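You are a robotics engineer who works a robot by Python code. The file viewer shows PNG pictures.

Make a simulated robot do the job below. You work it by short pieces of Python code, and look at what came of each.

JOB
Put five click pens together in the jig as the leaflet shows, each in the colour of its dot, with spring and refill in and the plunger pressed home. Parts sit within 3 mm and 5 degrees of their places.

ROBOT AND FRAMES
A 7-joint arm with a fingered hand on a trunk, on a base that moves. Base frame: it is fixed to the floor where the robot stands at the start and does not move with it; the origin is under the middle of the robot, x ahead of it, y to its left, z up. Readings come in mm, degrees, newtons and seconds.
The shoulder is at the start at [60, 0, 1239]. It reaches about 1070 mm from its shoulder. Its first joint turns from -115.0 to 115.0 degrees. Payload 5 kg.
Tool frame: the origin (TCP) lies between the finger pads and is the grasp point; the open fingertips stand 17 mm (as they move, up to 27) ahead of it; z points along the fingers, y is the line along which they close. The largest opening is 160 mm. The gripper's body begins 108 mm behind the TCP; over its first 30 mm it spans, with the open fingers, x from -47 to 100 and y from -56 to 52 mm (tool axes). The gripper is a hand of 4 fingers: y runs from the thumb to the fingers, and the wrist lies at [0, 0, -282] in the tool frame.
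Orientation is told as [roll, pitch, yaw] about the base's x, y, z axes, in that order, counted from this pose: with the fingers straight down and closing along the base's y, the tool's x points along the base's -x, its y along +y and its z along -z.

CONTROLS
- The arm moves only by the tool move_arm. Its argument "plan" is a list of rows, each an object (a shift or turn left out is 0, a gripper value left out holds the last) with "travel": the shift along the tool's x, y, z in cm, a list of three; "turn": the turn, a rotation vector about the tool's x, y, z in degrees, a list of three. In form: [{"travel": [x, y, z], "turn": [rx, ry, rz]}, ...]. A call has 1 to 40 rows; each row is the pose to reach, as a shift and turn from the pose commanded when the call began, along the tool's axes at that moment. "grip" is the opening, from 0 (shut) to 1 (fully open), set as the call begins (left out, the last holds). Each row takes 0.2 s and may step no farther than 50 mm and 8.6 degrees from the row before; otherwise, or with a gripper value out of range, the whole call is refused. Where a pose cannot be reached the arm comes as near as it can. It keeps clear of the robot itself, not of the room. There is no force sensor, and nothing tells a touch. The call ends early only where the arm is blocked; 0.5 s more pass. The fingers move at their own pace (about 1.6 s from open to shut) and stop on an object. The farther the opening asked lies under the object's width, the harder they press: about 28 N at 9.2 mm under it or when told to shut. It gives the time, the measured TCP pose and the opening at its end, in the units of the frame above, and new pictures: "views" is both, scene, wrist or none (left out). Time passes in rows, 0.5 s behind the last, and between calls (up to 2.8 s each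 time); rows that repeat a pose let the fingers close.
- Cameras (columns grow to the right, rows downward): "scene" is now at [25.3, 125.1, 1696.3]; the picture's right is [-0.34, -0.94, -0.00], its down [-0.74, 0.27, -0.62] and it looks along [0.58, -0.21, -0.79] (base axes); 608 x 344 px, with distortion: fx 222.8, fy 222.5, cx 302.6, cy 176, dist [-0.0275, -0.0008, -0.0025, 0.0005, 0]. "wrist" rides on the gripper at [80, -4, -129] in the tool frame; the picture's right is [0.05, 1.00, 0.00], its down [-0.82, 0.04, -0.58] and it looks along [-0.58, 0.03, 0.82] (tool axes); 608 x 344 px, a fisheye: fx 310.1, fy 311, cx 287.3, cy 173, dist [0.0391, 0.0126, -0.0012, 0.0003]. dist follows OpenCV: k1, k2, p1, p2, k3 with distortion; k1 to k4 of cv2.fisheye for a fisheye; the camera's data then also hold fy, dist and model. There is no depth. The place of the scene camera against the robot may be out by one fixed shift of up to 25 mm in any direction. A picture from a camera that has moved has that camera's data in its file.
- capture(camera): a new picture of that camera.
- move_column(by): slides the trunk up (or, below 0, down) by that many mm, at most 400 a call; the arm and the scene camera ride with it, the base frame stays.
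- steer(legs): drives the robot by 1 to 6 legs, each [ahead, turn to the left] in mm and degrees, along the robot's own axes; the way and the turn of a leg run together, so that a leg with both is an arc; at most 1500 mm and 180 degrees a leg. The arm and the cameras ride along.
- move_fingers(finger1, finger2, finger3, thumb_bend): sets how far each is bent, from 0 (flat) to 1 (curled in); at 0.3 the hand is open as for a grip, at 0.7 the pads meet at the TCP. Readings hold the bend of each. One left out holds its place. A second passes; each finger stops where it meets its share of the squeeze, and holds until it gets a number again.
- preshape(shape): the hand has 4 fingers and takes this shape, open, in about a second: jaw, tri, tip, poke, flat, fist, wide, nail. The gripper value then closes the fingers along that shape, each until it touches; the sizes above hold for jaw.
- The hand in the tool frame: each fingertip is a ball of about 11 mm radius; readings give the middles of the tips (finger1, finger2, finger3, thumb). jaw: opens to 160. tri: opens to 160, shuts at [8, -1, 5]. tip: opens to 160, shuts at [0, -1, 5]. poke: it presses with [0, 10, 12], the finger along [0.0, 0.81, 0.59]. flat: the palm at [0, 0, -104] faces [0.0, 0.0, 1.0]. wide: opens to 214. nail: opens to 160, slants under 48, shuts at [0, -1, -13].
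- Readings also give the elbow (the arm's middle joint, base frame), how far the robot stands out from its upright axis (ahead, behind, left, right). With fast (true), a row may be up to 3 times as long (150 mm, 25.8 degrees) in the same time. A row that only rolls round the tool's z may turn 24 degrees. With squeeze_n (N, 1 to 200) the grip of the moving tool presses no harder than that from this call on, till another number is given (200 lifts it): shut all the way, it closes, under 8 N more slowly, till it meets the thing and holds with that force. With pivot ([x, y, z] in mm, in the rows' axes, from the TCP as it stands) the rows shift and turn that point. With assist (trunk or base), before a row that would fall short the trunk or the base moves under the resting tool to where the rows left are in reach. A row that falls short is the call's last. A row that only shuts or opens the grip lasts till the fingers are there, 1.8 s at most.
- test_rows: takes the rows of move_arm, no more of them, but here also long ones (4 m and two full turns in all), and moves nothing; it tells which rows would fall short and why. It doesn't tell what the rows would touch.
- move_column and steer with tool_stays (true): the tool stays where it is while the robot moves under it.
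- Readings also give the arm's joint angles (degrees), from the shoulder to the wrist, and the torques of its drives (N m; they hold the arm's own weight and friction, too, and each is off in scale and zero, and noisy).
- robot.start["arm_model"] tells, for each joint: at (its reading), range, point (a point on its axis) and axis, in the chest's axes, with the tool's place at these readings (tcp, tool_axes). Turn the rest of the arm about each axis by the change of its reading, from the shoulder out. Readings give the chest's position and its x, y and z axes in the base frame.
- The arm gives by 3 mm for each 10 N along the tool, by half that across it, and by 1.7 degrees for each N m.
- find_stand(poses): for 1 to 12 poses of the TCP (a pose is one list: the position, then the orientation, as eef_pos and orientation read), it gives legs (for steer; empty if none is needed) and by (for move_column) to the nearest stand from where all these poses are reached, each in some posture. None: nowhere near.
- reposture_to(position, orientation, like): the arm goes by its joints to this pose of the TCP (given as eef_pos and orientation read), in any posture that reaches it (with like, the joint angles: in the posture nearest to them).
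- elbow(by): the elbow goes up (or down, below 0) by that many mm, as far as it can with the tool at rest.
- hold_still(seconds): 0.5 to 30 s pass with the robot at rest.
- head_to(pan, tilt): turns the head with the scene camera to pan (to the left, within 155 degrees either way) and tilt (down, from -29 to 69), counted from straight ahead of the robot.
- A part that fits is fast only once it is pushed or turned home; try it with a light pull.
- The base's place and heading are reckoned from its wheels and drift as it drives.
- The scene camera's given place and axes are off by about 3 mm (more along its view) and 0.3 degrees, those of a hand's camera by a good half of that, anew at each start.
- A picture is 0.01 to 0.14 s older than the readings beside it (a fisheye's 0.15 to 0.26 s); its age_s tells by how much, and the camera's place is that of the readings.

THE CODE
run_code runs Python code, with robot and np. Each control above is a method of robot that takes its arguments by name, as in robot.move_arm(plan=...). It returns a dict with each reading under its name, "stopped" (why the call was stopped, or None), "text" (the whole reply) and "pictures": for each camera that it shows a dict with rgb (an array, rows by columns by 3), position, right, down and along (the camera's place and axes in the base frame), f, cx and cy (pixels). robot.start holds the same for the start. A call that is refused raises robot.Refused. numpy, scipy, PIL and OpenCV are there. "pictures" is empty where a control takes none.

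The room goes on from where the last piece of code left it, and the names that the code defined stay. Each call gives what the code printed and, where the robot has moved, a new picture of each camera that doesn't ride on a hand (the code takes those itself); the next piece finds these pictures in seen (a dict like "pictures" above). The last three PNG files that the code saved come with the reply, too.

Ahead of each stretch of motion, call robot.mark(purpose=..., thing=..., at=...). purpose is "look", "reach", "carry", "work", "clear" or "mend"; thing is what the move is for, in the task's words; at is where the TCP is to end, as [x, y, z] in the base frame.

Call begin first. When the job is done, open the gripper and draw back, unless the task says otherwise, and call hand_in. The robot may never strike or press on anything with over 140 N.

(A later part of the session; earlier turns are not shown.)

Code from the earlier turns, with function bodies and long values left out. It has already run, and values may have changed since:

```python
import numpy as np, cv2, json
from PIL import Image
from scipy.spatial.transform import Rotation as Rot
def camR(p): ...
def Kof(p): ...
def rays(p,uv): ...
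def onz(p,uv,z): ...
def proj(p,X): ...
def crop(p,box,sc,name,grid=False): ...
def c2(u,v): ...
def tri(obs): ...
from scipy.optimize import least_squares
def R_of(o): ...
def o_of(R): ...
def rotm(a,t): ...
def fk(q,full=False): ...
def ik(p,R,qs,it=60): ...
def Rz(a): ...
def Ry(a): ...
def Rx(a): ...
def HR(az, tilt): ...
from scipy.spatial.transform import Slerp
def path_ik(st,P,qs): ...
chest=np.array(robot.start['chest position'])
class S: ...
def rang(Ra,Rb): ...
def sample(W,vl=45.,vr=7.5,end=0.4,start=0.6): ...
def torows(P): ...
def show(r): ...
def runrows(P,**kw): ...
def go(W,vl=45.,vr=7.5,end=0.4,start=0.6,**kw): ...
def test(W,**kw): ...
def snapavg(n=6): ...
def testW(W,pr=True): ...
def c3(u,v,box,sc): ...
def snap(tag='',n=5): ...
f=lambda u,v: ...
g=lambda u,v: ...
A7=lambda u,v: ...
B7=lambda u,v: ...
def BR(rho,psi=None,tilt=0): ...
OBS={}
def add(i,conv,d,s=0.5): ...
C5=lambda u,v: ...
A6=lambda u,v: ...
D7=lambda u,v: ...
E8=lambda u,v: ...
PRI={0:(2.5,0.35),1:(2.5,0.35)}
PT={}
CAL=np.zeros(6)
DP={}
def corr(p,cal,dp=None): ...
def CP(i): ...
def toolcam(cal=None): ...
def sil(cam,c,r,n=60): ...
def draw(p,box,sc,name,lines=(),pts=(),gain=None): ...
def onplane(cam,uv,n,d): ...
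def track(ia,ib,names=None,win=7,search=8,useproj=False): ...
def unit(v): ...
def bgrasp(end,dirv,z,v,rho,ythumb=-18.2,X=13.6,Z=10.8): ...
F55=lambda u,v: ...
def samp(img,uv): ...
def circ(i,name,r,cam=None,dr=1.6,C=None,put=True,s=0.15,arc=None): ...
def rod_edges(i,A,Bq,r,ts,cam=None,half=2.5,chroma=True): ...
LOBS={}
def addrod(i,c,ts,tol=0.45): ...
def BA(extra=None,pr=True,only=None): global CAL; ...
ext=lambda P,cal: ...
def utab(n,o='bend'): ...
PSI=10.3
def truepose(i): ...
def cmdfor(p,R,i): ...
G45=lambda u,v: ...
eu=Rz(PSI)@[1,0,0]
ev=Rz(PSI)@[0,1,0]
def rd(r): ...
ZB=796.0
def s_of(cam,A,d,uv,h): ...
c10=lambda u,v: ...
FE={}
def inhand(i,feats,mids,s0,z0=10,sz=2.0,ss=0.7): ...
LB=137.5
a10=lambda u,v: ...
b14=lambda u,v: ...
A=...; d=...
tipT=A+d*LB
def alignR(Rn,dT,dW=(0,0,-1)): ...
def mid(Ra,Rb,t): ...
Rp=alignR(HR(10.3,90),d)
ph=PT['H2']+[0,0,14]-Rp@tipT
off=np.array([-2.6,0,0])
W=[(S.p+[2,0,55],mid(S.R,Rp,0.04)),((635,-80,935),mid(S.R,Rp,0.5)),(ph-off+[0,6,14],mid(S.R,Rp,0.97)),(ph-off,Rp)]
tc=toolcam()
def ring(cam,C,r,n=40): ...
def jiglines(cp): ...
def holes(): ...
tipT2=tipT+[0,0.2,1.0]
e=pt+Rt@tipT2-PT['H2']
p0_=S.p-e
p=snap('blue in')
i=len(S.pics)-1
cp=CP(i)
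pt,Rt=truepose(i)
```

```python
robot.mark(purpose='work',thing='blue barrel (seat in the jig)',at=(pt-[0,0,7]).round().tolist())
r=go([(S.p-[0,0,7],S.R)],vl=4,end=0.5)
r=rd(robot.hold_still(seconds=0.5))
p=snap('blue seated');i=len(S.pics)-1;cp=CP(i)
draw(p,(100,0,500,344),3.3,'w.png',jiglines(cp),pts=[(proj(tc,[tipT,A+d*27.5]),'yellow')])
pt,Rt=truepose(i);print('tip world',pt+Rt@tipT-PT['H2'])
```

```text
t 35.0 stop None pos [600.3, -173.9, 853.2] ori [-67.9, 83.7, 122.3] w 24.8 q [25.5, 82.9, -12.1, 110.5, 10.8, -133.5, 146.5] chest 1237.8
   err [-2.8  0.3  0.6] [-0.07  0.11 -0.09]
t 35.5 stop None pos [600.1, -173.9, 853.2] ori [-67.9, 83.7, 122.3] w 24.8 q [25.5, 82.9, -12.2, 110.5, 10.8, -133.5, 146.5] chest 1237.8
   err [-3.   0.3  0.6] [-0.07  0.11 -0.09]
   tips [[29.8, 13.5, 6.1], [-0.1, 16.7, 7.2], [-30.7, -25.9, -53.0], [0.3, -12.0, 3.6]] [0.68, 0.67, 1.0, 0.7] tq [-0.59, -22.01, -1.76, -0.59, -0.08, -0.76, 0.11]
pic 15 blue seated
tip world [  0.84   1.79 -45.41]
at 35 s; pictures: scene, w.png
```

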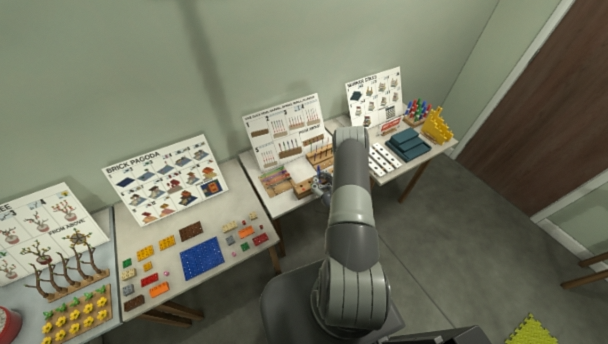

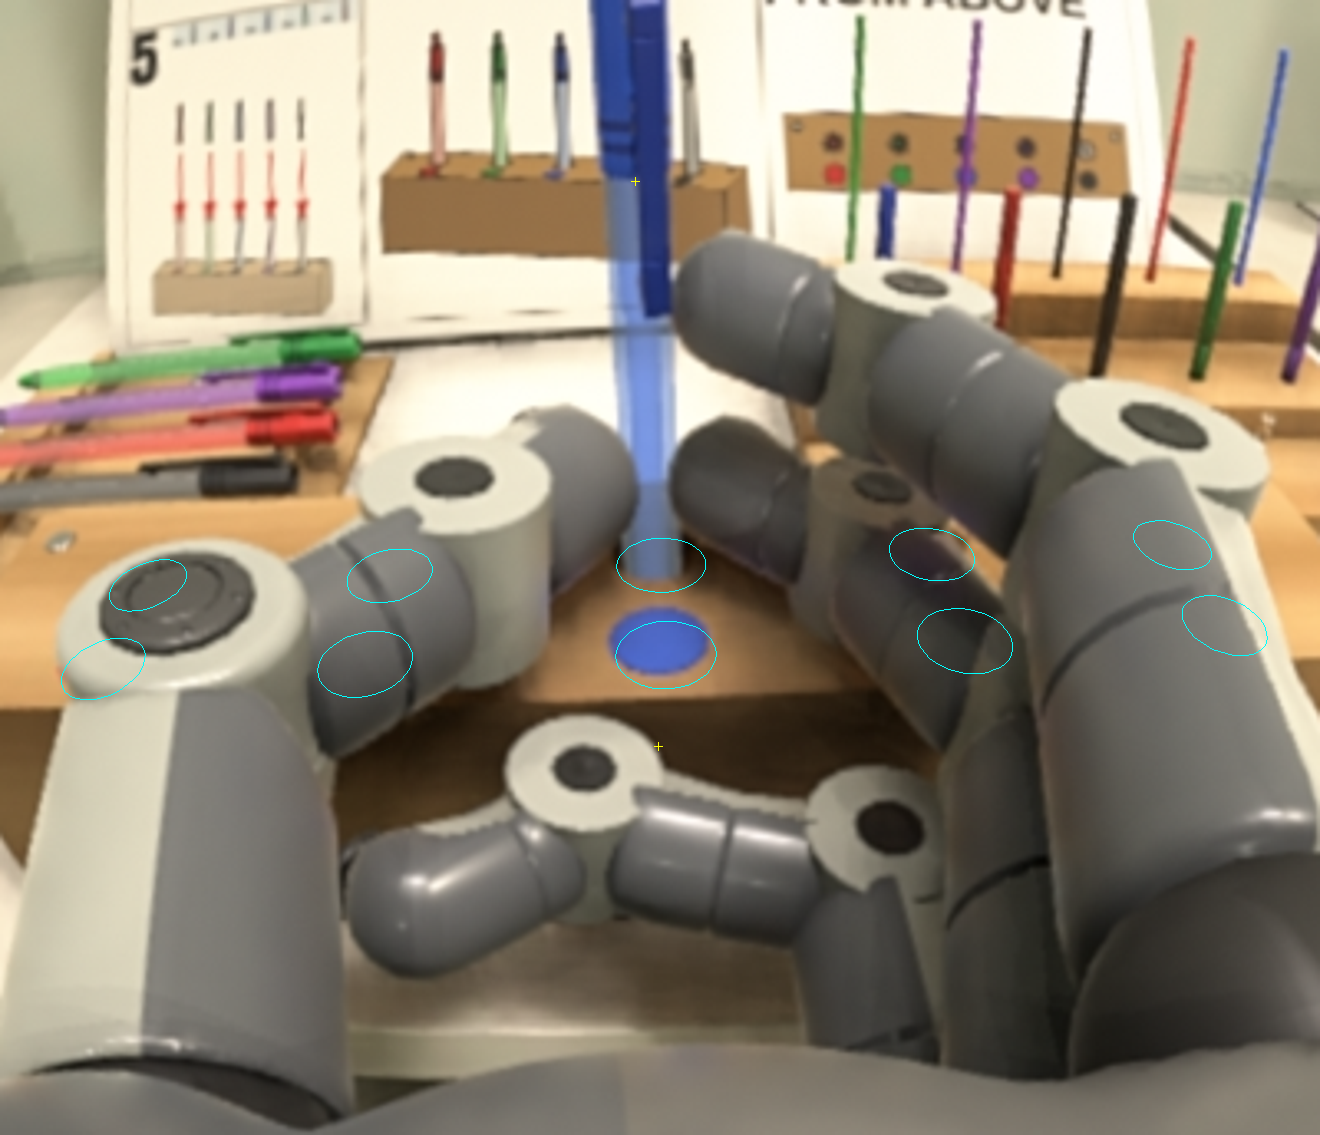

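```python
robot.mark(purpose='work',thing='blue barrel (light pull)',at=(pt+[0,0,4]).round().tolist())
r=go([(S.p+[0,0,4],S.R)],vl=4,end=0.6)
r=rd(robot.hold_still(seconds=0.5))
p=snap('blue pull');i=len(S.pics)-1;cp=CP(i)
def side(ids,box,sc,name,gain=None):
    ims=[draw(S.pics[j],box,sc,name,gain=gain) for j in ids];W=sum(m.width for m in ims);o=Image.new('RGB',(W,ims[0].height));x=0
    for m in ims:o.paste(m,(x,0));x+=m.width
    o.save(name)
side([14,15,16],(255,0,345,230),5,'a.png')
```

```text
t 36.2 stop None pos [600.4, -174.4, 855.9] ori [-67.1, 83.6, 123.0] w 24.6 q [25.5, 82.4, -12.2, 111.1, 10.7, -133.3, 146.4] chest 1237.7
   err [-2.7 -0.2 -0.7] [-0.03  0.24 -0.19]
t 36.7 stop None pos [600.5, -174.4, 856.0] ori [-67.2, 83.6, 122.9] w 24.6 q [25.5, 82.4, -12.2, 111.0, 10.7, -133.4, 146.4] chest 1237.7
   err [-2.6 -0.2 -0.6] [-0.03  0.23 -0.19]
   tips [[29.8, 13.5, 6.1], [-0.1, 16.7, 7.2], [-30.7, -25.9, -53.0], [0.3, -12.0, 3.6]] [0.68, 0.67, 1.0, 0.71] tq [0.23, -25.23, -1.38, -1.69, 0.03, -1.24, 0.14]
pic 16 blue pull
at 37 s; pictures: scene, a.png
```

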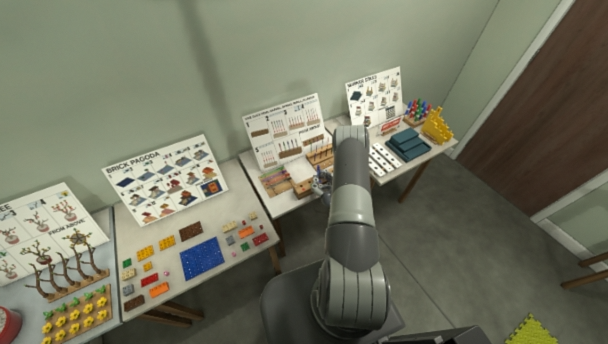

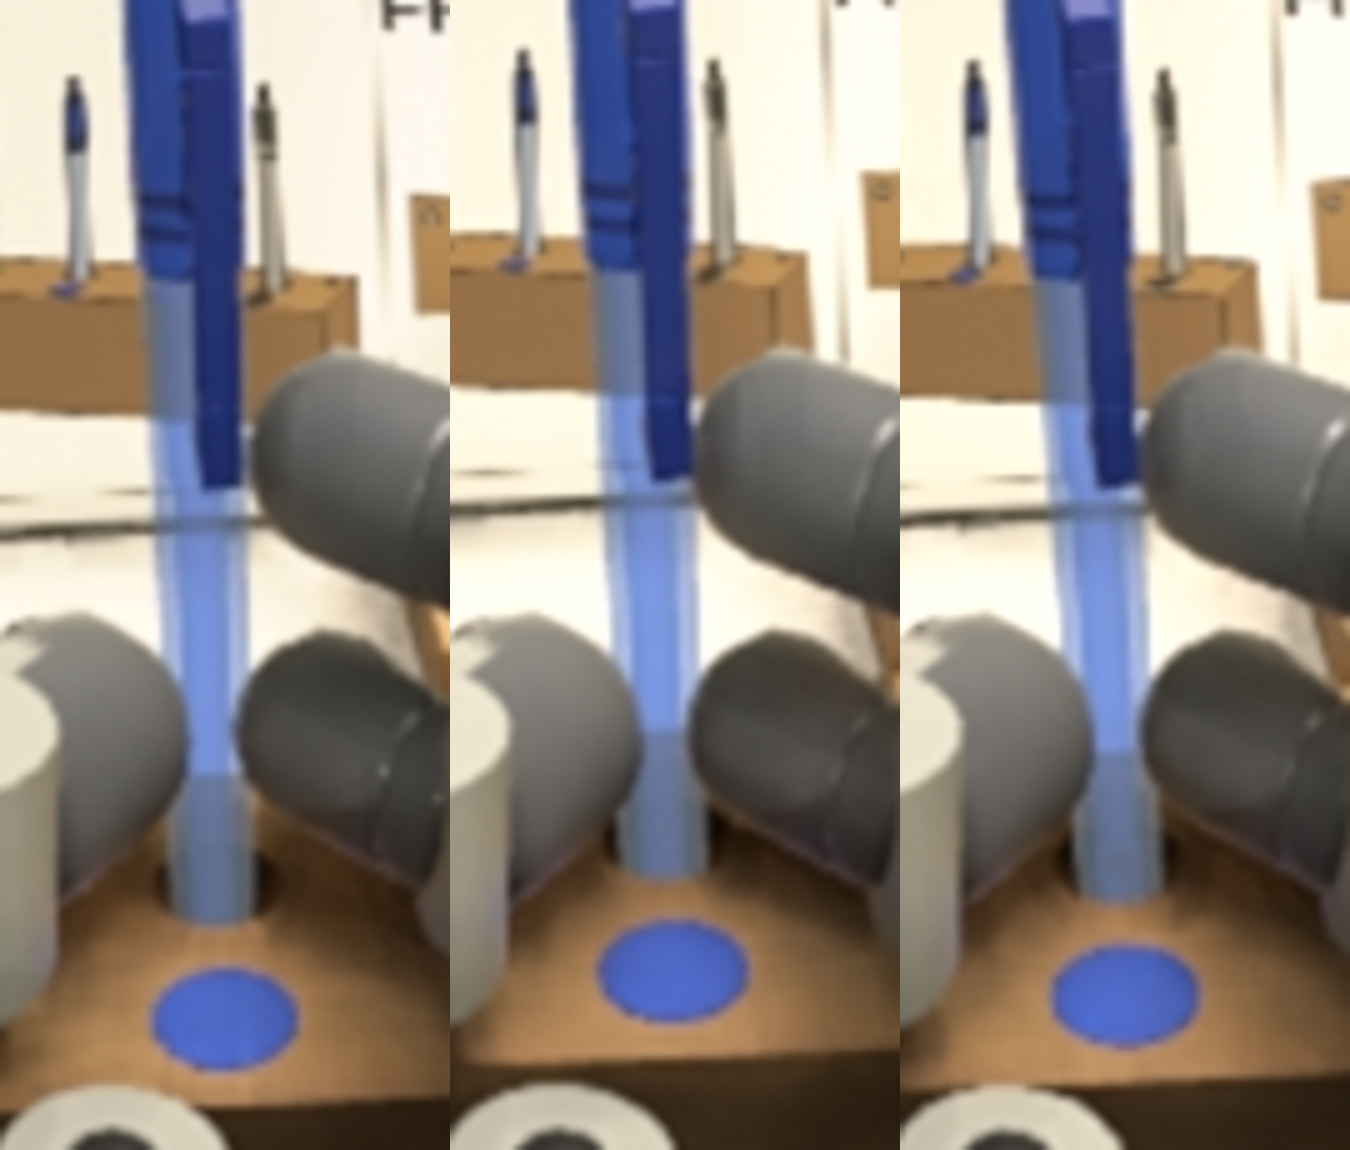

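```python
robot.mark(purpose='carry',thing='blue barrel',at=(pt).round().tolist())
r=runrows([(S.p-[0,0,3.3],S.R)])
robot.mark(purpose='clear',thing='blue barrel',at=(pt+[-50,0,40]).round().tolist())
r=rd(robot.move_fingers(finger1=0.65,finger2=0.655,thumb_bend=0.675))
p=snap('blue released');side([15,len(S.pics)-1],(255,0,345,230),4,'a.png')
# black barrel from picture 12
i=12;DP[i]=np.zeros(6)
for n,rr in [('d0',7.55),('jscrewL',2.9)]: print(n,*circ(i,n,rr,dr=2.2 if n=='d0' else 1.3))
for c in 'gpr':addrod(i,c,np.arange(54,84,4))
q4=lambda u,v:c3(u,v,(130,0),4)
add(12,q4,{'pclip':(54,302),'rclip':(226,271),'trayFL':(731,843)},0.6)
for k in [k for k in PRI if k>4]: del PRI[k]
for k in range(3,400):
    if k!=4: PRI[k]=(0.9,0.12)
BA(ext,only=[12]);holes()
cp=CP(12);e=rod_edges(12,PT['kend'],PT['ktip'],4.2,np.arange(50,76,3),half=3.5);print(e[:,1],e[:,2])
print(Rz(-PSI)@(onz(cp,[q4(417,324)],PT['kclip'][2])[0]-PT['kclip']),PT['kend'],PT['H2'])
```

```text
t 37.4 stop None pos [601.2, -174.0, 853.5] ori [-67.9, 83.7, 122.3] w 24.8 q [25.7, 82.8, -12.0, 110.6, 10.6, -133.4, 146.3] chest 1237.8
   err [-1.9  0.2  0.2] [-0.07  0.11 -0.09]
t 38.7 stop None pos [601.4, -174.0, 853.2] ori [-67.8, 83.8, 122.3] w 33.3 q [25.6, 82.9, -12.0, 110.6, 10.7, -133.4, 146.3] chest 1237.7
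   err [-1.7  0.2 -0.1] [-0.16  0.06 -0.19]
   tips [[30.5, 18.6, 6.2], [-0.6, 18.8, 7.5], [-29.6, -25.1, -53.4], [0.2, -19.1, 4.3]] [0.66, 0.66, 1.0, 0.66] tq [1.12, -23.57, -1.06, -1.19, 0.05, -1.34, 0.04]
pic 17 blue released
d0 [569.24 -89.87 836.24] 7.57 48
jscrewL [598.66 -60.19 836.42] 2.85 48
12 g 8 [1.3 1.3 1.3 1.4 1.3 1.4 1.2 1.3]
12 p 8 [1.5 1.5 1.5 1.5 1.5 1.5 1.5 1.6]
12 r 8 [1.7 1.7 1.7 1.6 1.7 1.6 1.7 1.8]
cal [-1.49  1.27 -2.76 -0.09 -0.01 -0.03] [0.55 0.53 0.93 0.12 0.09 0.15]
12 dp [1.57, 0.48, -0.01, 0.01, 0.03, 0.03] rms 0.22 []
[-1.35 -1.54 -1.41 -1.6  -1.54 -1.41 -1.6  -1.6  -1.67] [4.17 4.23 4.36 4.3  4.23 4.23 4.3  4.3  4.36]
[ 1.21 -0.29  0.  ] [683.39 -65.86 798.05] [ 609.21 -176.65  836.73]
at 39 s; pictures: scene, a.png
```

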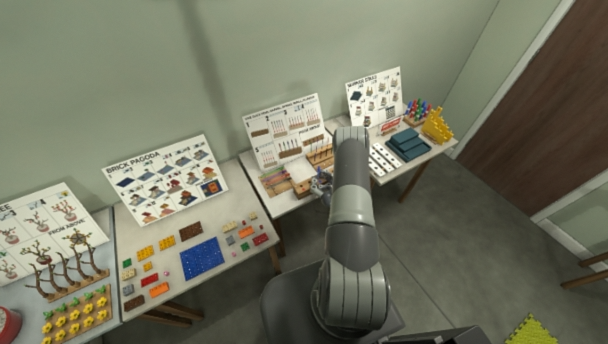

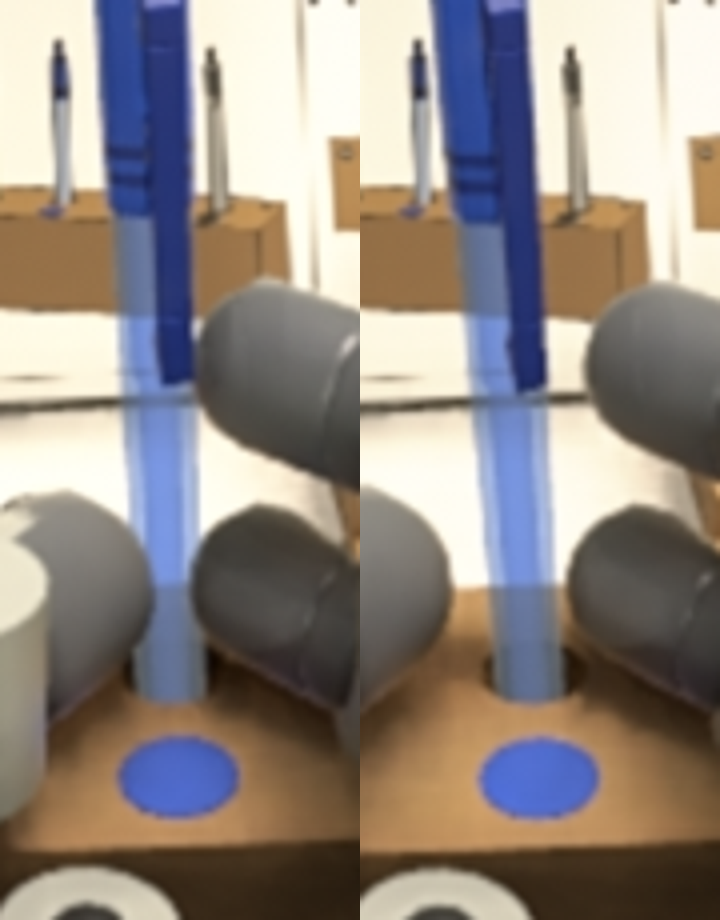

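```python
q33=lambda u,v:c3(u,v,(100,0),3.3)
Lp=[]
for n,ob in [('green dot',[(3,f(1104,219)),(14,q33(900,190))]),('purple dot',[(3,f(1221,228)),(13,f(1052,252)),(14,q33(1026,194))]),('red pen top',[(3,f(575,8)),(13,f(613,143)),(14,q33(437,48))]),('pl arrow',[(3,f(252,97)),(13,f(423,192)),(14,q33(183,120)),(5,f(196,275))]),('jig1 BR',[(0,f(487,198)),(13,f(535,31))]),('arrow4',[(0,f(1085,258)),(13,f(1086,45))])]:
    X,e=tri([(CP(i) if i in DP else corr(S.pics[i],CAL),uv) for i,uv in ob]);Lp.append(X);print(n,X,e,Rz(-PSI)@X)
Lt=np.array([Rz(-PSI)@X for X in Lp]+[Rz(-PSI)@PT['leafBL']]);co=np.polyfit(Lt[:,2],Lt[:,0],1);print(co,np.degrees(np.arctan(co[0])),Lt[:,0]-np.polyval(co,Lt[:,2]))
print('green u',Rz(-PSI)@PT['gend'],'leafBL',Rz(-PSI)@PT['leafBL'])
tc=toolcam()
for nm,uv,x in [('f1 dip',(1268,276),41),('f1 pip',(1338,384),42),('th dip',(281,371),13),('th pip',(266,500),15)]: print(nm,onplane(tc,[f(*uv)],[1,0,0],x))
for n in ['jigBL','jigFL','H0','H4','rackBL','rscrewL','rf0b','rf4b','rf0t','pl0b','pl0t','pl4t','trayFL','trayBR']: print(n,Rz(-PSI)@PT[n])
```

```text
green dot [ 857.55 -232.67  833.46] [0.41, 0.41] [ 802.13 -382.25  833.46]
purple dot [ 867.36 -283.05  832.72] [0.81, 0.75, 0.22] [ 802.77 -433.57  832.72]
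red pen top [857.53 -58.5  888.87] [0.11, 0.34, 0.44] [ 833.25 -210.89  888.87]
pl arrow [832.26  43.09 875.06] [0.5, 0.71, 0.42, 0.56] [ 826.56 -106.41  875.06]
jig1 BR [883.29 -11.76 946.15] [0.54, 0.54] [ 866.96 -169.5   946.15]
arrow4 [ 934.31 -303.5   930.85] [0.74, 0.74] [ 864.99 -465.66  930.85]
[  0.57 325.41] 29.860145963437734 [-1.77 -0.71 -2.47 -1.23 -1.64  5.17  2.65]
green u [ 744.85 -186.39  798.07] leafBL [778.24 -71.72 784.14]
f1 dip [[ 41.    85.4  -17.82]]
f1 pip [[ 42.    71.27 -57.2 ]]
th dip [[ 13.   -85.97 -17.98]]
th pip [[ 15.   -68.14 -55.75]]
jigBL [ 590.18 -157.11  836.66]
jigFL [ 534.37 -157.3   836.79]
H0 [ 568.04 -190.27  836.71]
H4 [ 567.66 -375.28  836.74]
rackBL [ 758.53 -328.13  812.75]
rscrewL [ 648.76 -335.86  787.95]
rf0b [ 742.51 -351.21  815.32]
rf4b [ 742.96 -496.47  815.33]
rf0t [ 742.68 -351.22  898.54]
pl0b [ 699.24 -351.38  799.85]
pl0t [ 699.94 -351.49  857.16]
pl4t [ 699.35 -496.09  857.17]
trayFL [614.67 -44.04 784.41]
trayBR [ 763.61 -192.47  784.41]
at 39 s; pictures: none, as the robot has not moved
```

```python
TW=Rz(PSI)
def T(p): return np.asarray(p,float)@TW      # world -> table
def Wd(t): return np.asarray(t,float)@TW.T   # table -> world
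FB=np.array([0.3,0.66,0.70,0.85,1.0])
FJ=np.array([[[72,-56],[86,-17],[91,6]],[[54,-46],[37,-8],[19.3,6.5]],[[51,-46],[30.5,-9],[11,6]],[[37,-46],[5,-19],[-20,-17]],[[35,-47],[-5,-36],[-25,-52.5]]],float)
TB=np.array([0.3,0.66,0.70]);TJ=np.array([[[-69,-55],[-87,-17],[-93,4]],[[-58,-49],[-34,-14],[-21.3,4]],[[-54,-48],[-27,-14],[-13,4]]],float)
def itp(B,J,b): return np.array([[np.interp(b,B,J[:,k,c]) for c in range(2)] for k in range(3)])
def hand(bend):
    C=[];N=[]
    def seg(a,b,ra,rb,n,name):
        for t in np.linspace(0,1,n): C.append([*(np.array(a)*(1-t)+np.array(b)*t),ra*(1-t)+rb*t]);N.append(name)
    for k,x in enumerate((30,0,-30)):
        J=[(x,50,-104)]+[(x,*j) for j in itp(FB,FJ,bend[k])]
        seg(J[0],J[1],14,13,7,'f%dprox'%(k+1));seg(J[1],J[2],13,12,6,'f%dmid'%(k+1));seg(J[2],J[3],12,11,4,'f%dtip'%(k+1))
    J=[(0,-38,-110)]+[(0,*j) for j in itp(TB,TJ,bend[3])]
    seg(J[0],J[1],20,16,7,'thprox');seg(J[1],J[2],16,14,6,'thmid');seg(J[2],J[3],14,12.5,4,'thtip')
    for x in (-28,0,28):
        for y in (-35,0,35): seg((x,y,-126),(x,y,-190),22,22,4,'palm')
    for y in (-25,-4,17): seg((55,y,-140),(82,y,-130),22,22,3,'cam')
    seg((0,0,-190),(0,0,-290),50,50,5,'wrist')
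    return np.array(C),N
def sbox(X,lo,hi):
    q=np.maximum(np.array(lo)-X,X-np.array(hi));return np.linalg.norm(np.maximum(q,0),axis=1)+np.minimum(q.max(1),0)
def sseg(X,a,b,r):
    a=np.array(a,float);d=np.array(b,float)-a;t=np.clip((X-a)@d/(d@d),0,1);return np.linalg.norm(X-a-np.outer(t,d),axis=1)-r
OB={'table':lambda X:sbox(X,(500,-560,700),(1000,0,781.5)),'jig':lambda X:sbox(X,(534.3,-409,781),(590.2,-157,836.7)),'tray':lambda X:sbox(X,(614.5,-193,781),(764,-44,784.4)),
 'leaflet':lambda X:np.maximum.reduce([(776+0.577*(X[:,2]-781)-X[:,0])*0.866,X[:,2]-1040,X[:,1]+66,-515-X[:,1]]),
 'rack1':lambda X:sbox(X,(641,-520,781),(764,-327,787.5)),'rack2':lambda X:sbox(X,(677,-520,781),(764,-327,800)),'rack3':lambda X:sbox(X,(722,-520,781),(764,-327,815.5)),
 'next':lambda X:sbox(X,(400,-1200,700),(1000,-590,830))}
def rod(name,a,b,r): OB[name]=(lambda X,a=np.array(a,float),b=np.array(b,float),r=r:sseg(X,a,b,r))
for k in range(5):
    v=-351.3-36.25*k;rod('rf%d'%k,(742.7,v,815),(742.7,v,898),1.7);rod('pl%d'%k,(699.5,v,800),(699.5,v,855),3.2);rod('sp%d'%k,(659,v,787),(659,v,810),2.8)
for c in 'krpg': rod('lie'+c,T(PT[c+'end']),T(PT[c+'tip']),4.6)
HT=[T(PT['H%d'%k]) for k in range(5)]
def stand(k,top=928): rod('bar%d'%k,HT[k],[*HT[k][:2],top-5],7.0)
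stand(2)
def clear(P,bend,skip=(),extra=None,n=4,sub=3):
    C,N=hand(bend)
    if extra is not None: C=np.vstack([C,extra]);N=N+['part']*len(extra)
    P=[(S.p,S.R)]+list(P);best={}
    for j,((pa,Ra),(pb,Rb)) in enumerate(zip(P[:-1],P[1:])):
        for t in np.arange(1,sub+1)/sub:
            p=pa*(1-t)+pb*t+S.off;R=mid(Ra,Rb,t);X=T(p+C[:,:3]@R.T)
            for k,fn in OB.items():
                if k in skip: continue
                dd=fn(X)-C[:,3];m=dd.argmin()
                if k not in best or dd[m]<best[k][0]: best[k]=(round(float(dd[m]),1),N[m],j)
    print(len(P)-1,'rows; nearest:',sorted([(v[0],k,v[1],v[2]) for k,v in best.items()])[:n])
S.off=np.array([-2.3,0.5,0])
def bpose(c,du,v,rho,zf=0.5,yb=0.0):
    # barrel axis at tool y=yb; middle finger centre zf above the axis
    d=unit((PT[c+'tip']-PT[c+'end'])*[1,1,0]);R=BR(rho,PSI);cb=PT[c+'end']+d*v+eu*du;cb[2]=(PT[c+'end'][2]+PT[c+'tip'][2])/2
    p=cb-R@np.array([0,yb,7.]);p[2]=cb[2]+zf-(R@np.array([0,18.5,6.3]))[2]
    return p,R
pg,Rg=bpose('k',1.5,62,5,yb=-3.0);print(pg,T(pg+Rg@[0,-19,4])-T(PT['kend']),T(pg+Rg@[0,19,6.3])-T(PT['kend']))
pc=pg-S.off
W=[(S.p-32*eu+[0,0,8],S.R),(S.p-50*eu+35*ev+[0,0,60],mid(S.R,Rg,0.12)),(pc+[-55,-25,125],mid(S.R,Rg,0.6)),(pc+[-6,0,62],mid(S.R,Rg,0.97)),(pc+[0,0,28],Rg)]
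P=sample(W,vl=35,vr=7.5,end=0.15,start=0.5);clear(P[1:],S.last['bend'],n=6);clear(P[:3],S.last['bend']);testW(W)
S_=S.p,S.R;S.p,S.R=pc+[0,0,28],Rg;clear([(pc,Rg)],S.last['bend'],n=6);S.p,S.R=S_
```

```text
[670.62  -5.16 806.25] [17.57 62.    5.87] [-20.09  62.     0.26]
19 rows; nearest: [(1.9, 'bar2', 'f2tip', 0), (8.8, 'jig', 'f2mid', 0), (18.3, 'lier', 'thtip', 18), (19.2, 'liek', 'f1tip', 18), (30.7, 'tray', 'f1tip', 18), (32.8, 'liep', 'thtip', 18)]
3 rows; nearest: [(-0.7, 'bar2', 'f2tip', 0), (2.1, 'jig', 'f2mid', 0), (28.4, 'table', 'f3prox', 0), (97.2, 'rack1', 'f2tip', 0)]
every row is in reach
1 rows; nearest: [(-6.2, 'lier', 'thtip', 0), (2.4, 'jig', 'f1prox', 0), (2.7, 'tray', 'f1tip', 0), (3.3, 'liek', 'thtip', 0), (5.6, 'table', 'f1tip', 0), (16.5, 'liep', 'thtip', 0)]
at 39 s; pictures: scene
```

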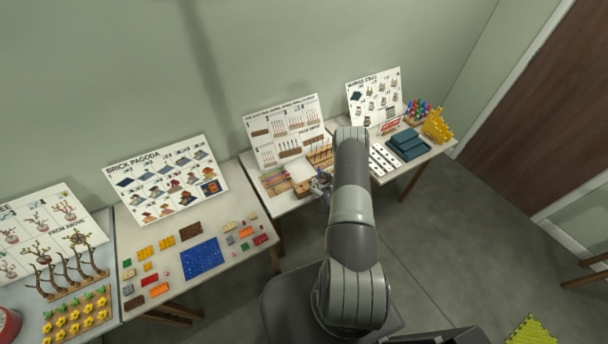

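```python
pg,Rg=bpose('k',1.5,62,5,yb=1.0);pc=pg-S.off
W=[(S.p-32*eu+[0,0,8],S.R),(S.p-50*eu+35*ev+[0,0,60],mid(S.R,Rg,0.12)),(pc+[-55,-25,125],mid(S.R,Rg,0.6)),(pc+[-6,0,62],mid(S.R,Rg,0.97)),(pc+[0,0,26],Rg)]
robot.mark(purpose='reach',thing='black barrel',at=pg.round().tolist())
r=go(W,vl=35,vr=7.5,end=0.15,start=0.5)
r=rd(robot.hold_still(seconds=0.5))
p=snap('hover black');i=len(S.pics)-1;cp=CP(i)
def traypts(cp,cs): return [(proj(cp,PT[n]),'cyan') for n in [c+s for c in cs for s in('clip','tip')]+['jscrewL','d0','h0','trayFL']]
draw(p,(0,0,608,344),2.6,'w.png',pts=traypts(cp,'krpg'))
```

```text
t 43.2 stop None pos [676.1, -3.9, 832.9] ori [-5.0, -0.1, 100.6] w 34.7 q [-18.6, 60.5, -27.1, 90.6, 34.3, 40.5, 126.4] chest 1239.6
   err [-0.7  1.1  0.7] [0.1  0.02 0.3 ]
t 43.7 stop None pos [676.3, -4.2, 832.8] ori [-5.1, -0.1, 100.6] w 34.7 q [-18.6, 60.5, -27.1, 90.6, 34.4, 40.5, 126.4] chest 1239.6
   err [-0.5  0.8  0.6] [ 0.12 -0.08  0.3 ]
   tips [[30.5, 20.6, 5.0], [0.3, 21.4, 6.7], [-30.0, -24.7, -53.1], [0.2, -19.1, 4.3]] [0.65, 0.65, 1.0, 0.66] tq [0.63, -27.86, -5.93, -7.27, 0.08, -0.29, 0.11]
pic 18 hover black
at 44 s; pictures: scene, w.png
```

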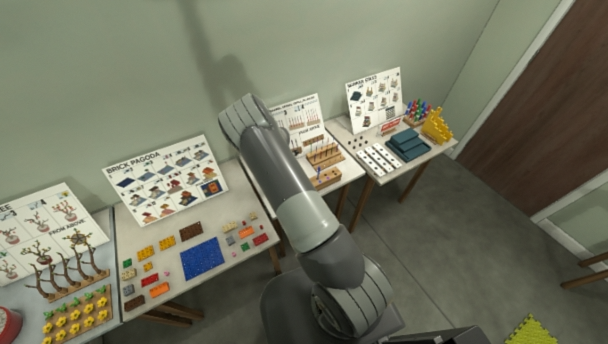

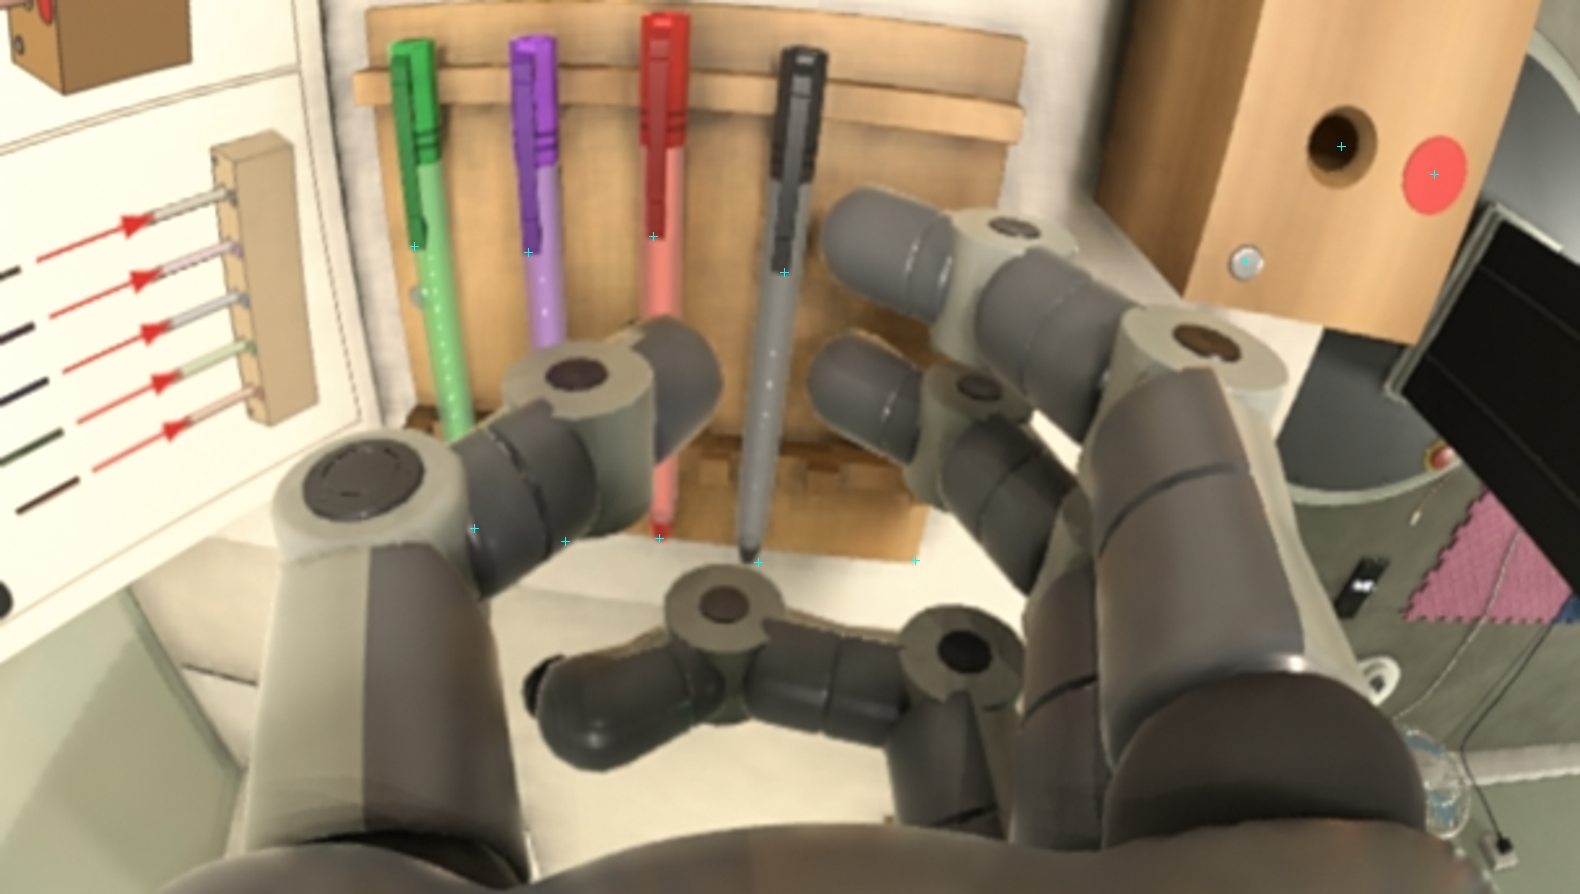

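```python
def loc(i,pr=True):
    ks=[n for (j,n) in OBS if j==i];X=np.array([PT[n] for n in ks]).reshape(-1,3);U=np.array([OBS[(i,n)] for n in ks]).reshape(-1,3)
    lin=[(PT[a],PT[b],rays(S.pics[i],uv)@camR(S.pics[i])) for (j,a,b),uv in LOBS.items() if j==i and len(uv)]
    def res(dp):
        cam=corr(S.pics[i],CAL,dp);r=[dp/np.array([1,1,1,.12,.12,.12])]
        if len(ks): r.append(((proj(cam,X)-U[:,:2])/np.maximum(U[:,2:3],0.25)).ravel())
        for a,b,dc in lin:
            n=unit(np.cross(a-cam['position'],b-cam['position']));r.append(dc@(camR(cam).T@n)*310/(0.3*np.sqrt(len(dc))))
        return np.concatenate(r)
    so=least_squares(res,DP.get(i,np.zeros(6)),loss='soft_l1',f_scale=2);DP[i]=so.x
    if pr: print('loc',i,so.x,'sd',np.sqrt(np.diag(np.linalg.inv(so.jac.T@so.jac)))[:3],'res',dict(zip(ks,(so.fun[6:6+2*len(ks)].reshape(-1,2)*np.maximum(U[:,2:3],0.25)).round(1).tolist())))
RAD={'d':7.55,'h':7.45,'j':2.88}
def marks(i,names):
    for n in names:
        C,rr,k=circ(i,n,RAD[n[0]],dr=2.2 if n[0]=='d' else 1.3,put=False)
        ok=abs(rr-RAD[n[0]])<0.35 and k>=24
        if ok: u=proj(CP(i),C)[0];OBS[(i,n)]=(u[0],u[1],0.2)
        else: print('  mark',n,'rejected',rr,k)
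def arod(i,c,ts):
    e=rod_edges(i,PT[c+'end'],PT[c+'tip'],4.2,ts);e=e[np.abs(e[:,2]-4.2)<0.45]
    if len(e): e=e[np.abs(e[:,1]-np.median(e[:,1]))<0.4];LOBS[(i,c+'end',c+'tip')]=e[:,3:5]
i=18;marks(i,['d0','h0','jscrewL'])
for c in 'gpr':arod(i,c,np.arange(52,68 if c!='g' else 90,3))
add(i,f,{'trayFL':(916,561),'rtip':(660,539),'rclip':(655,237),'pclip':(530,253),'gclip':(416,247)},0.6)
loc(i)
e=rod_edges(i,PT['kend'],PT['ktip'],4.2,np.arange(52,100,6),half=3.5);print(e[:,1],e[:,2])
pt,Rt=truepose(i);print(pt,pt-S.p)
pc,Rc=cmdfor(pg,Rg,i);print(pc-S.p)
r=rd(go([(pc+[0,0,13],Rc),(pc,Rc)],vl=10,vr=3,end=0.3))
r=rd(robot.move_fingers(finger1=0.665,finger2=0.73,thumb_bend=0.70))
p=snap('black closed');draw(p,(130,0,450,260),3.5,'a.png')
robot.mark(purpose='carry',thing='black barrel',at=(pg+[0,0,22]).round().tolist())
r=rd(go([(S.p+[0,0,22],S.R)],vl=9,end=0.15))
p=snap('black lifted');draw(p,(230,0,370,250),5,'b.png')
```

```text
loc 18 [ 0.44 -0.08  0.16 -0.01  0.02  0.02] sd [0.12 0.1  0.13] res {'d0': [0.1, 0.0], 'h0': [-0.1, -0.1], 'jscrewL': [0.0, 0.1], 'trayFL': [0.1, 0.0], 'rtip': [0.3, -0.2], 'rclip': [0.1, 0.0], 'pclip': [0.3, -0.0], 'gclip': [0.2, 0.0]}
[-1.73 -1.73 -2.18 -1.86 -2.05 -2.31 -2.44 -2.44] [4.81 4.43 4.62 4.81 4.88 4.75 4.62 4.88]
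[676.27  -3.98 831.93] [-0.57  0.97 -0.32]
[ -1.73  -0.47 -25.68]
t 44.7 stop None pos [673.6, -4.2, 805.2] ori [-4.9, 0.0, 100.1] w 34.7 q [-17.8, 63.1, -25.9, 89.8, 36.4, 38.3, 126.4] chest 1239.6
   err [-1.5  1.2 -1.4] [0.08 0.04 0.15]
t 44.7 stop None pos [673.6, -4.2, 805.2] ori [-4.9, 0.0, 100.1] w 34.7 q [-17.8, 63.1, -25.9, 89.8, 36.4, 38.3, 126.4] chest 1239.6
   err [-1.5  1.2 -1.4] [0.08 0.04 0.15]
   tips [[30.5, 20.6, 5.0], [0.3, 21.4, 6.7], [-30.0, -24.7, -53.1], [0.2, -19.1, 4.3]] [0.65, 0.65, 1.0, 0.66] tq [0.59, -27.95, -5.12, -7.14, 0.07, -0.21, 0.11]
t 46.0 stop None pos [673.4, -4.9, 806.2] ori [-5.0, 0.0, 100.1] w 28.7 q [-17.9, 63.0, -25.9, 89.8, 36.5, 38.3, 126.4] chest 1239.6
   err [-1.7  0.5 -0.4] [ 0.09 -0.06  0.15]
   tips [[30.2, 18.8, 6.0], [0.4, 13.6, 4.8], [-30.0, -24.7, -53.1], [0.0, -12.7, 4.6]] [0.66, 0.69, 1.0, 0.7] tq [0.37, -28.13, -5.5, -6.58, 0.03, -0.02, 0.08]
pic 19 black closed
t 47.4 stop None pos [672.6, -4.8, 828.1] ori [-5.0, 0.0, 100.1] w 29.1 q [-18.7, 60.6, -27.0, 91.2, 35.2, 39.8, 126.4] chest 1239.6
   err [-2.5  0.6 -0.5] [ 0.09 -0.06  0.15]
t 47.4 stop None pos [672.6, -4.8, 828.1] ori [-5.0, 0.0, 100.1] w 29.1 q [-18.7, 60.6, -27.0, 91.2, 35.2, 39.8, 126.4] chest 1239.6
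   err [-2.5  0.6 -0.5] [ 0.09 -0.06  0.15]
   tips [[30.2, 18.8, 6.0], [0.0, 10.1, 2.6], [-30.0, -24.7, -53.1], [0.0, -13.3, 4.3]] [0.66, 0.71, 1.0, 0.69] tq [0.46, -27.45, -5.85, -7.09, -0.04, -0.01, 0.2]
pic 20 black lifted
at 47 s; pictures: scene, a.png, b.png
```

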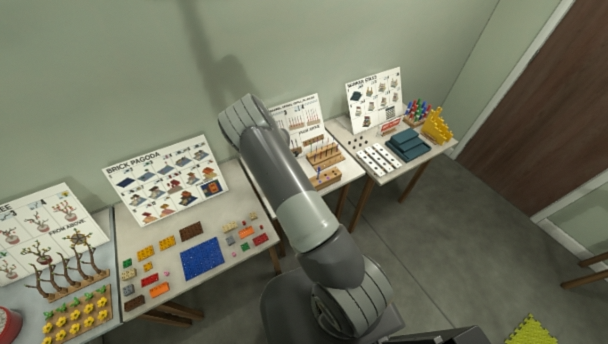

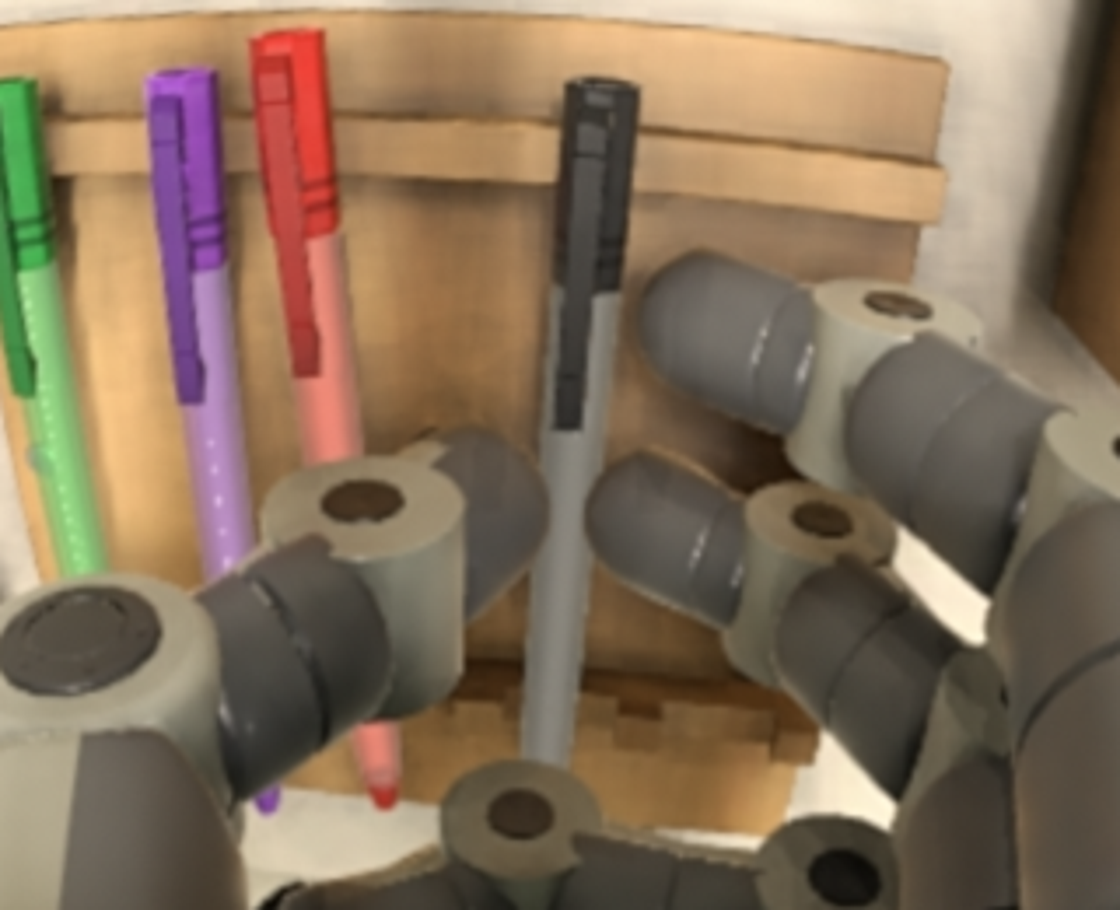

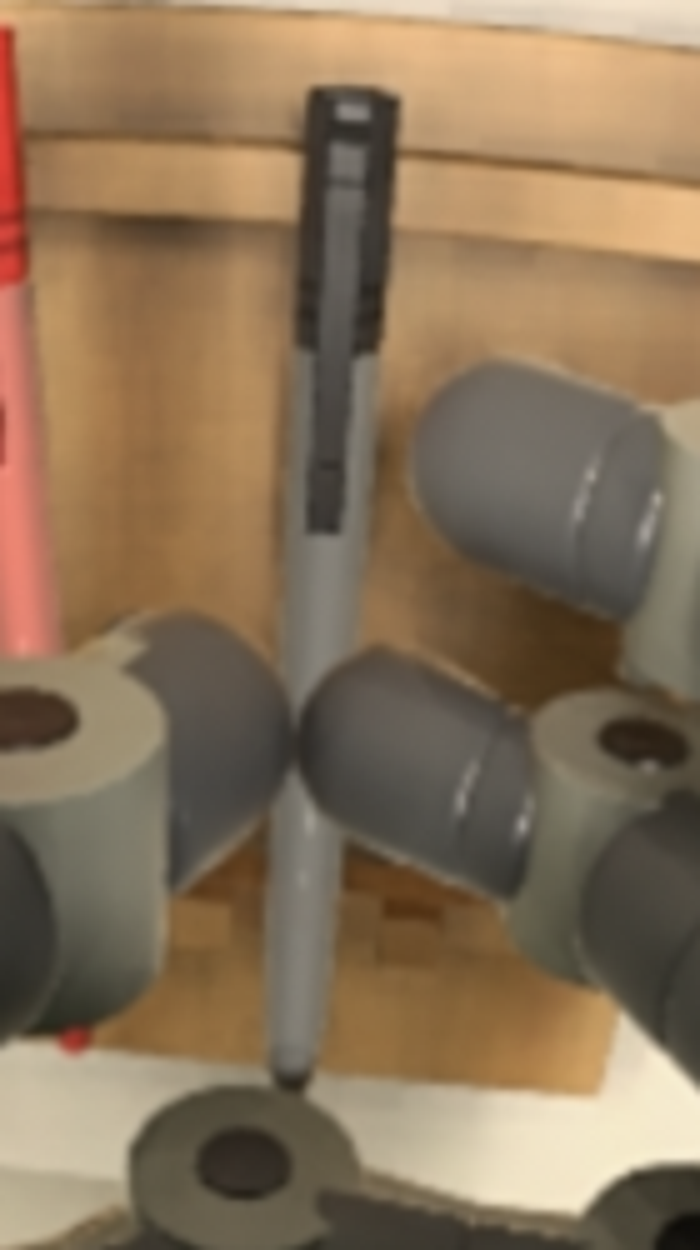

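```python
p=snap('black missed');i=len(S.pics)-1
marks(i,['d0','h0','jscrewL'])
for c in 'gp':arod(i,c,np.arange(52,68 if c!='g' else 90,3))
loc(i);cp=CP(i)
draw(p,(0,0,608,344),2.6,'w.png',pts=traypts(cp,'krpg'))
pt,Rt=truepose(i);print(pt,pt-S.p)
```

```text
pic 21 black missed
loc 21 [ 0.47  0.51 -0.25  0.02 -0.    0.04] sd [0.16 0.17 0.18] res {'d0': [0.1, -0.0], 'h0': [-0.1, -0.1], 'jscrewL': [-0.0, 0.2]}
[673.14  -4.25 827.91] [-1.97  1.17 -0.65]
at 47 s; pictures: w.png
```

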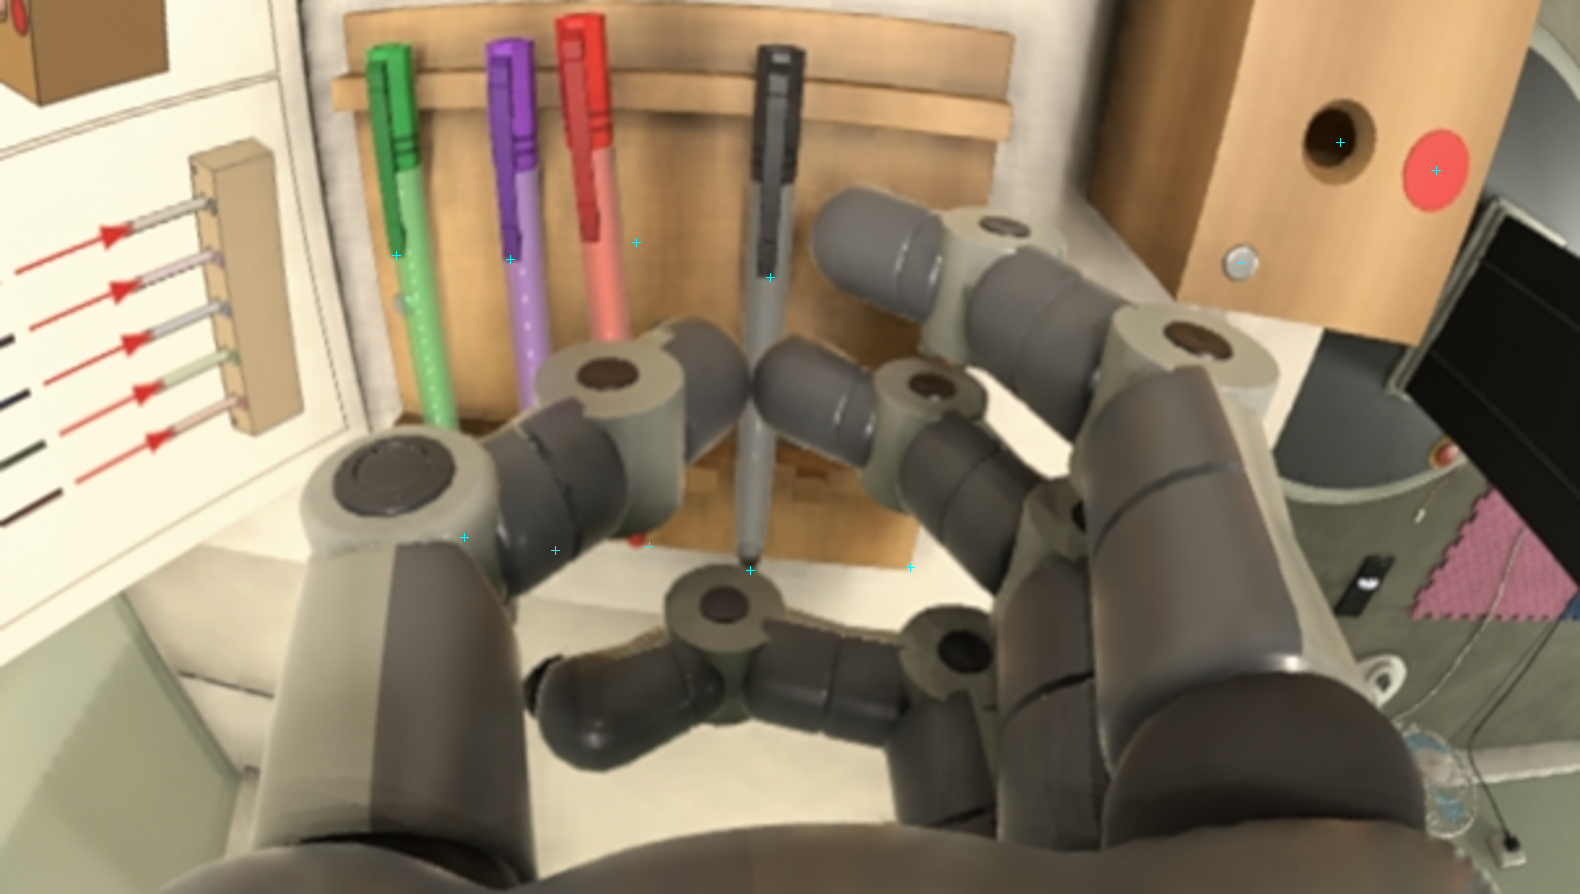

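```python
ZB=795.6
def bpose2(cb,rho,yb,zf=-2.0,psi=None):
    R=BR(rho,PSI if psi is None else psi);cb=np.array([cb[0],cb[1],ZB])
    p=cb-R@np.array([0,yb,6.]);p[2]=ZB+zf-(R@np.array([0,17.,6.3]))[2]
    return p,R
cb=PT['kend']+unit(PT['ktip']-PT['kend'])*62+0.3*eu
pg,Rg=bpose2(cb,8,-1.5);print(pg,T(pg+Rg@[0,-19,4])-T(cb),T(pg+Rg@[0,19,6.3])-T(cb))
pc,Rc=cmdfor(pg,Rg,21)
robot.mark(purpose='mend',thing='black barrel',at=pg.round().tolist())
r=rd(robot.move_fingers(finger1=0.655,finger2=0.66,thumb_bend=0.672))
r=go([(pc+[0,0,13],Rc),(pc,Rc)],vl=10,vr=3,end=0.3);print(r['joint torques'],r['fingertips'])
r=rd(robot.move_fingers(finger1=0.665,finger2=0.70,thumb_bend=0.705))
p=snap('black closed');i=len(S.pics)-1;draw(p,(130,0,450,260),3.5,'a.png')
marks(i,['d0','h0','jscrewL']);loc(i);print(truepose(i)[0])
```

```text
[670.7   -5.15 802.2 ] [17.05 -0.    3.01] [-20.26  -0.    -4.56]
t 48.3 stop None pos [672.7, -4.9, 828.0] ori [-5.0, 0.0, 100.1] w 34.7 q [-18.7, 60.7, -27.0, 91.1, 35.2, 39.9, 126.4] chest 1239.6
   err [-2.4  0.5 -0.6] [ 0.09 -0.06  0.15]
   tips [[30.4, 20.9, 5.7], [0.4, 19.1, 6.4], [-30.0, -24.7, -53.1], [-0.7, -19.5, 3.9]] [0.65, 0.66, 1.0, 0.67] tq [0.29, -27.3, -4.83, -7.28, 0.02, -0.19, 0.13]
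t 49.6 stop None pos [671.0, -5.5, 805.9] ori [-7.7, 0.2, 100.1] w 34.2 q [-16.5, 61.5, -23.6, 92.9, 40.5, 32.9, 123.9] chest 1239.7
   err [-1.7  0.8  3. ] [-0.03  0.1  -0.06]
[0.63, -24.62, -4.1, -7.06, 0.09, -0.37, 0.18] [[29.7, 19.7, 5.9], [0.4, 19.1, 6.4], [-30.0, -24.7, -53.1], [-0.7, -19.5, 3.9]]
t 50.8 stop None pos [671.1, -5.5, 806.4] ori [-7.7, 0.2, 100.1] w 27.5 q [-16.6, 61.5, -23.7, 92.9, 40.4, 33.0, 124.0] chest 1239.6
   err [-1.6  0.8  3.5] [-0.03  0.1  -0.06]
   tips [[29.6, 16.7, 6.2], [0.0, 17.9, 7.3], [-30.0, -24.7, -53.1], [0.2, -11.6, 2.6]] [0.67, 0.66, 1.0, 0.69] tq [0.17, -23.58, -4.54, -6.8, 0.11, -0.21, 0.08]
pic 22 black closed
loc 22 [ 0.22  0.48 -0.47 -0.04  0.04 -0.08] sd [0.32 0.18 0.42] res {'d0': [0.1, 0.2], 'h0': [-0.1, 0.1], 'jscrewL': [-0.1, -0.3]}
[670.87  -4.94 805.62]
at 51 s; pictures: scene, a.png
```

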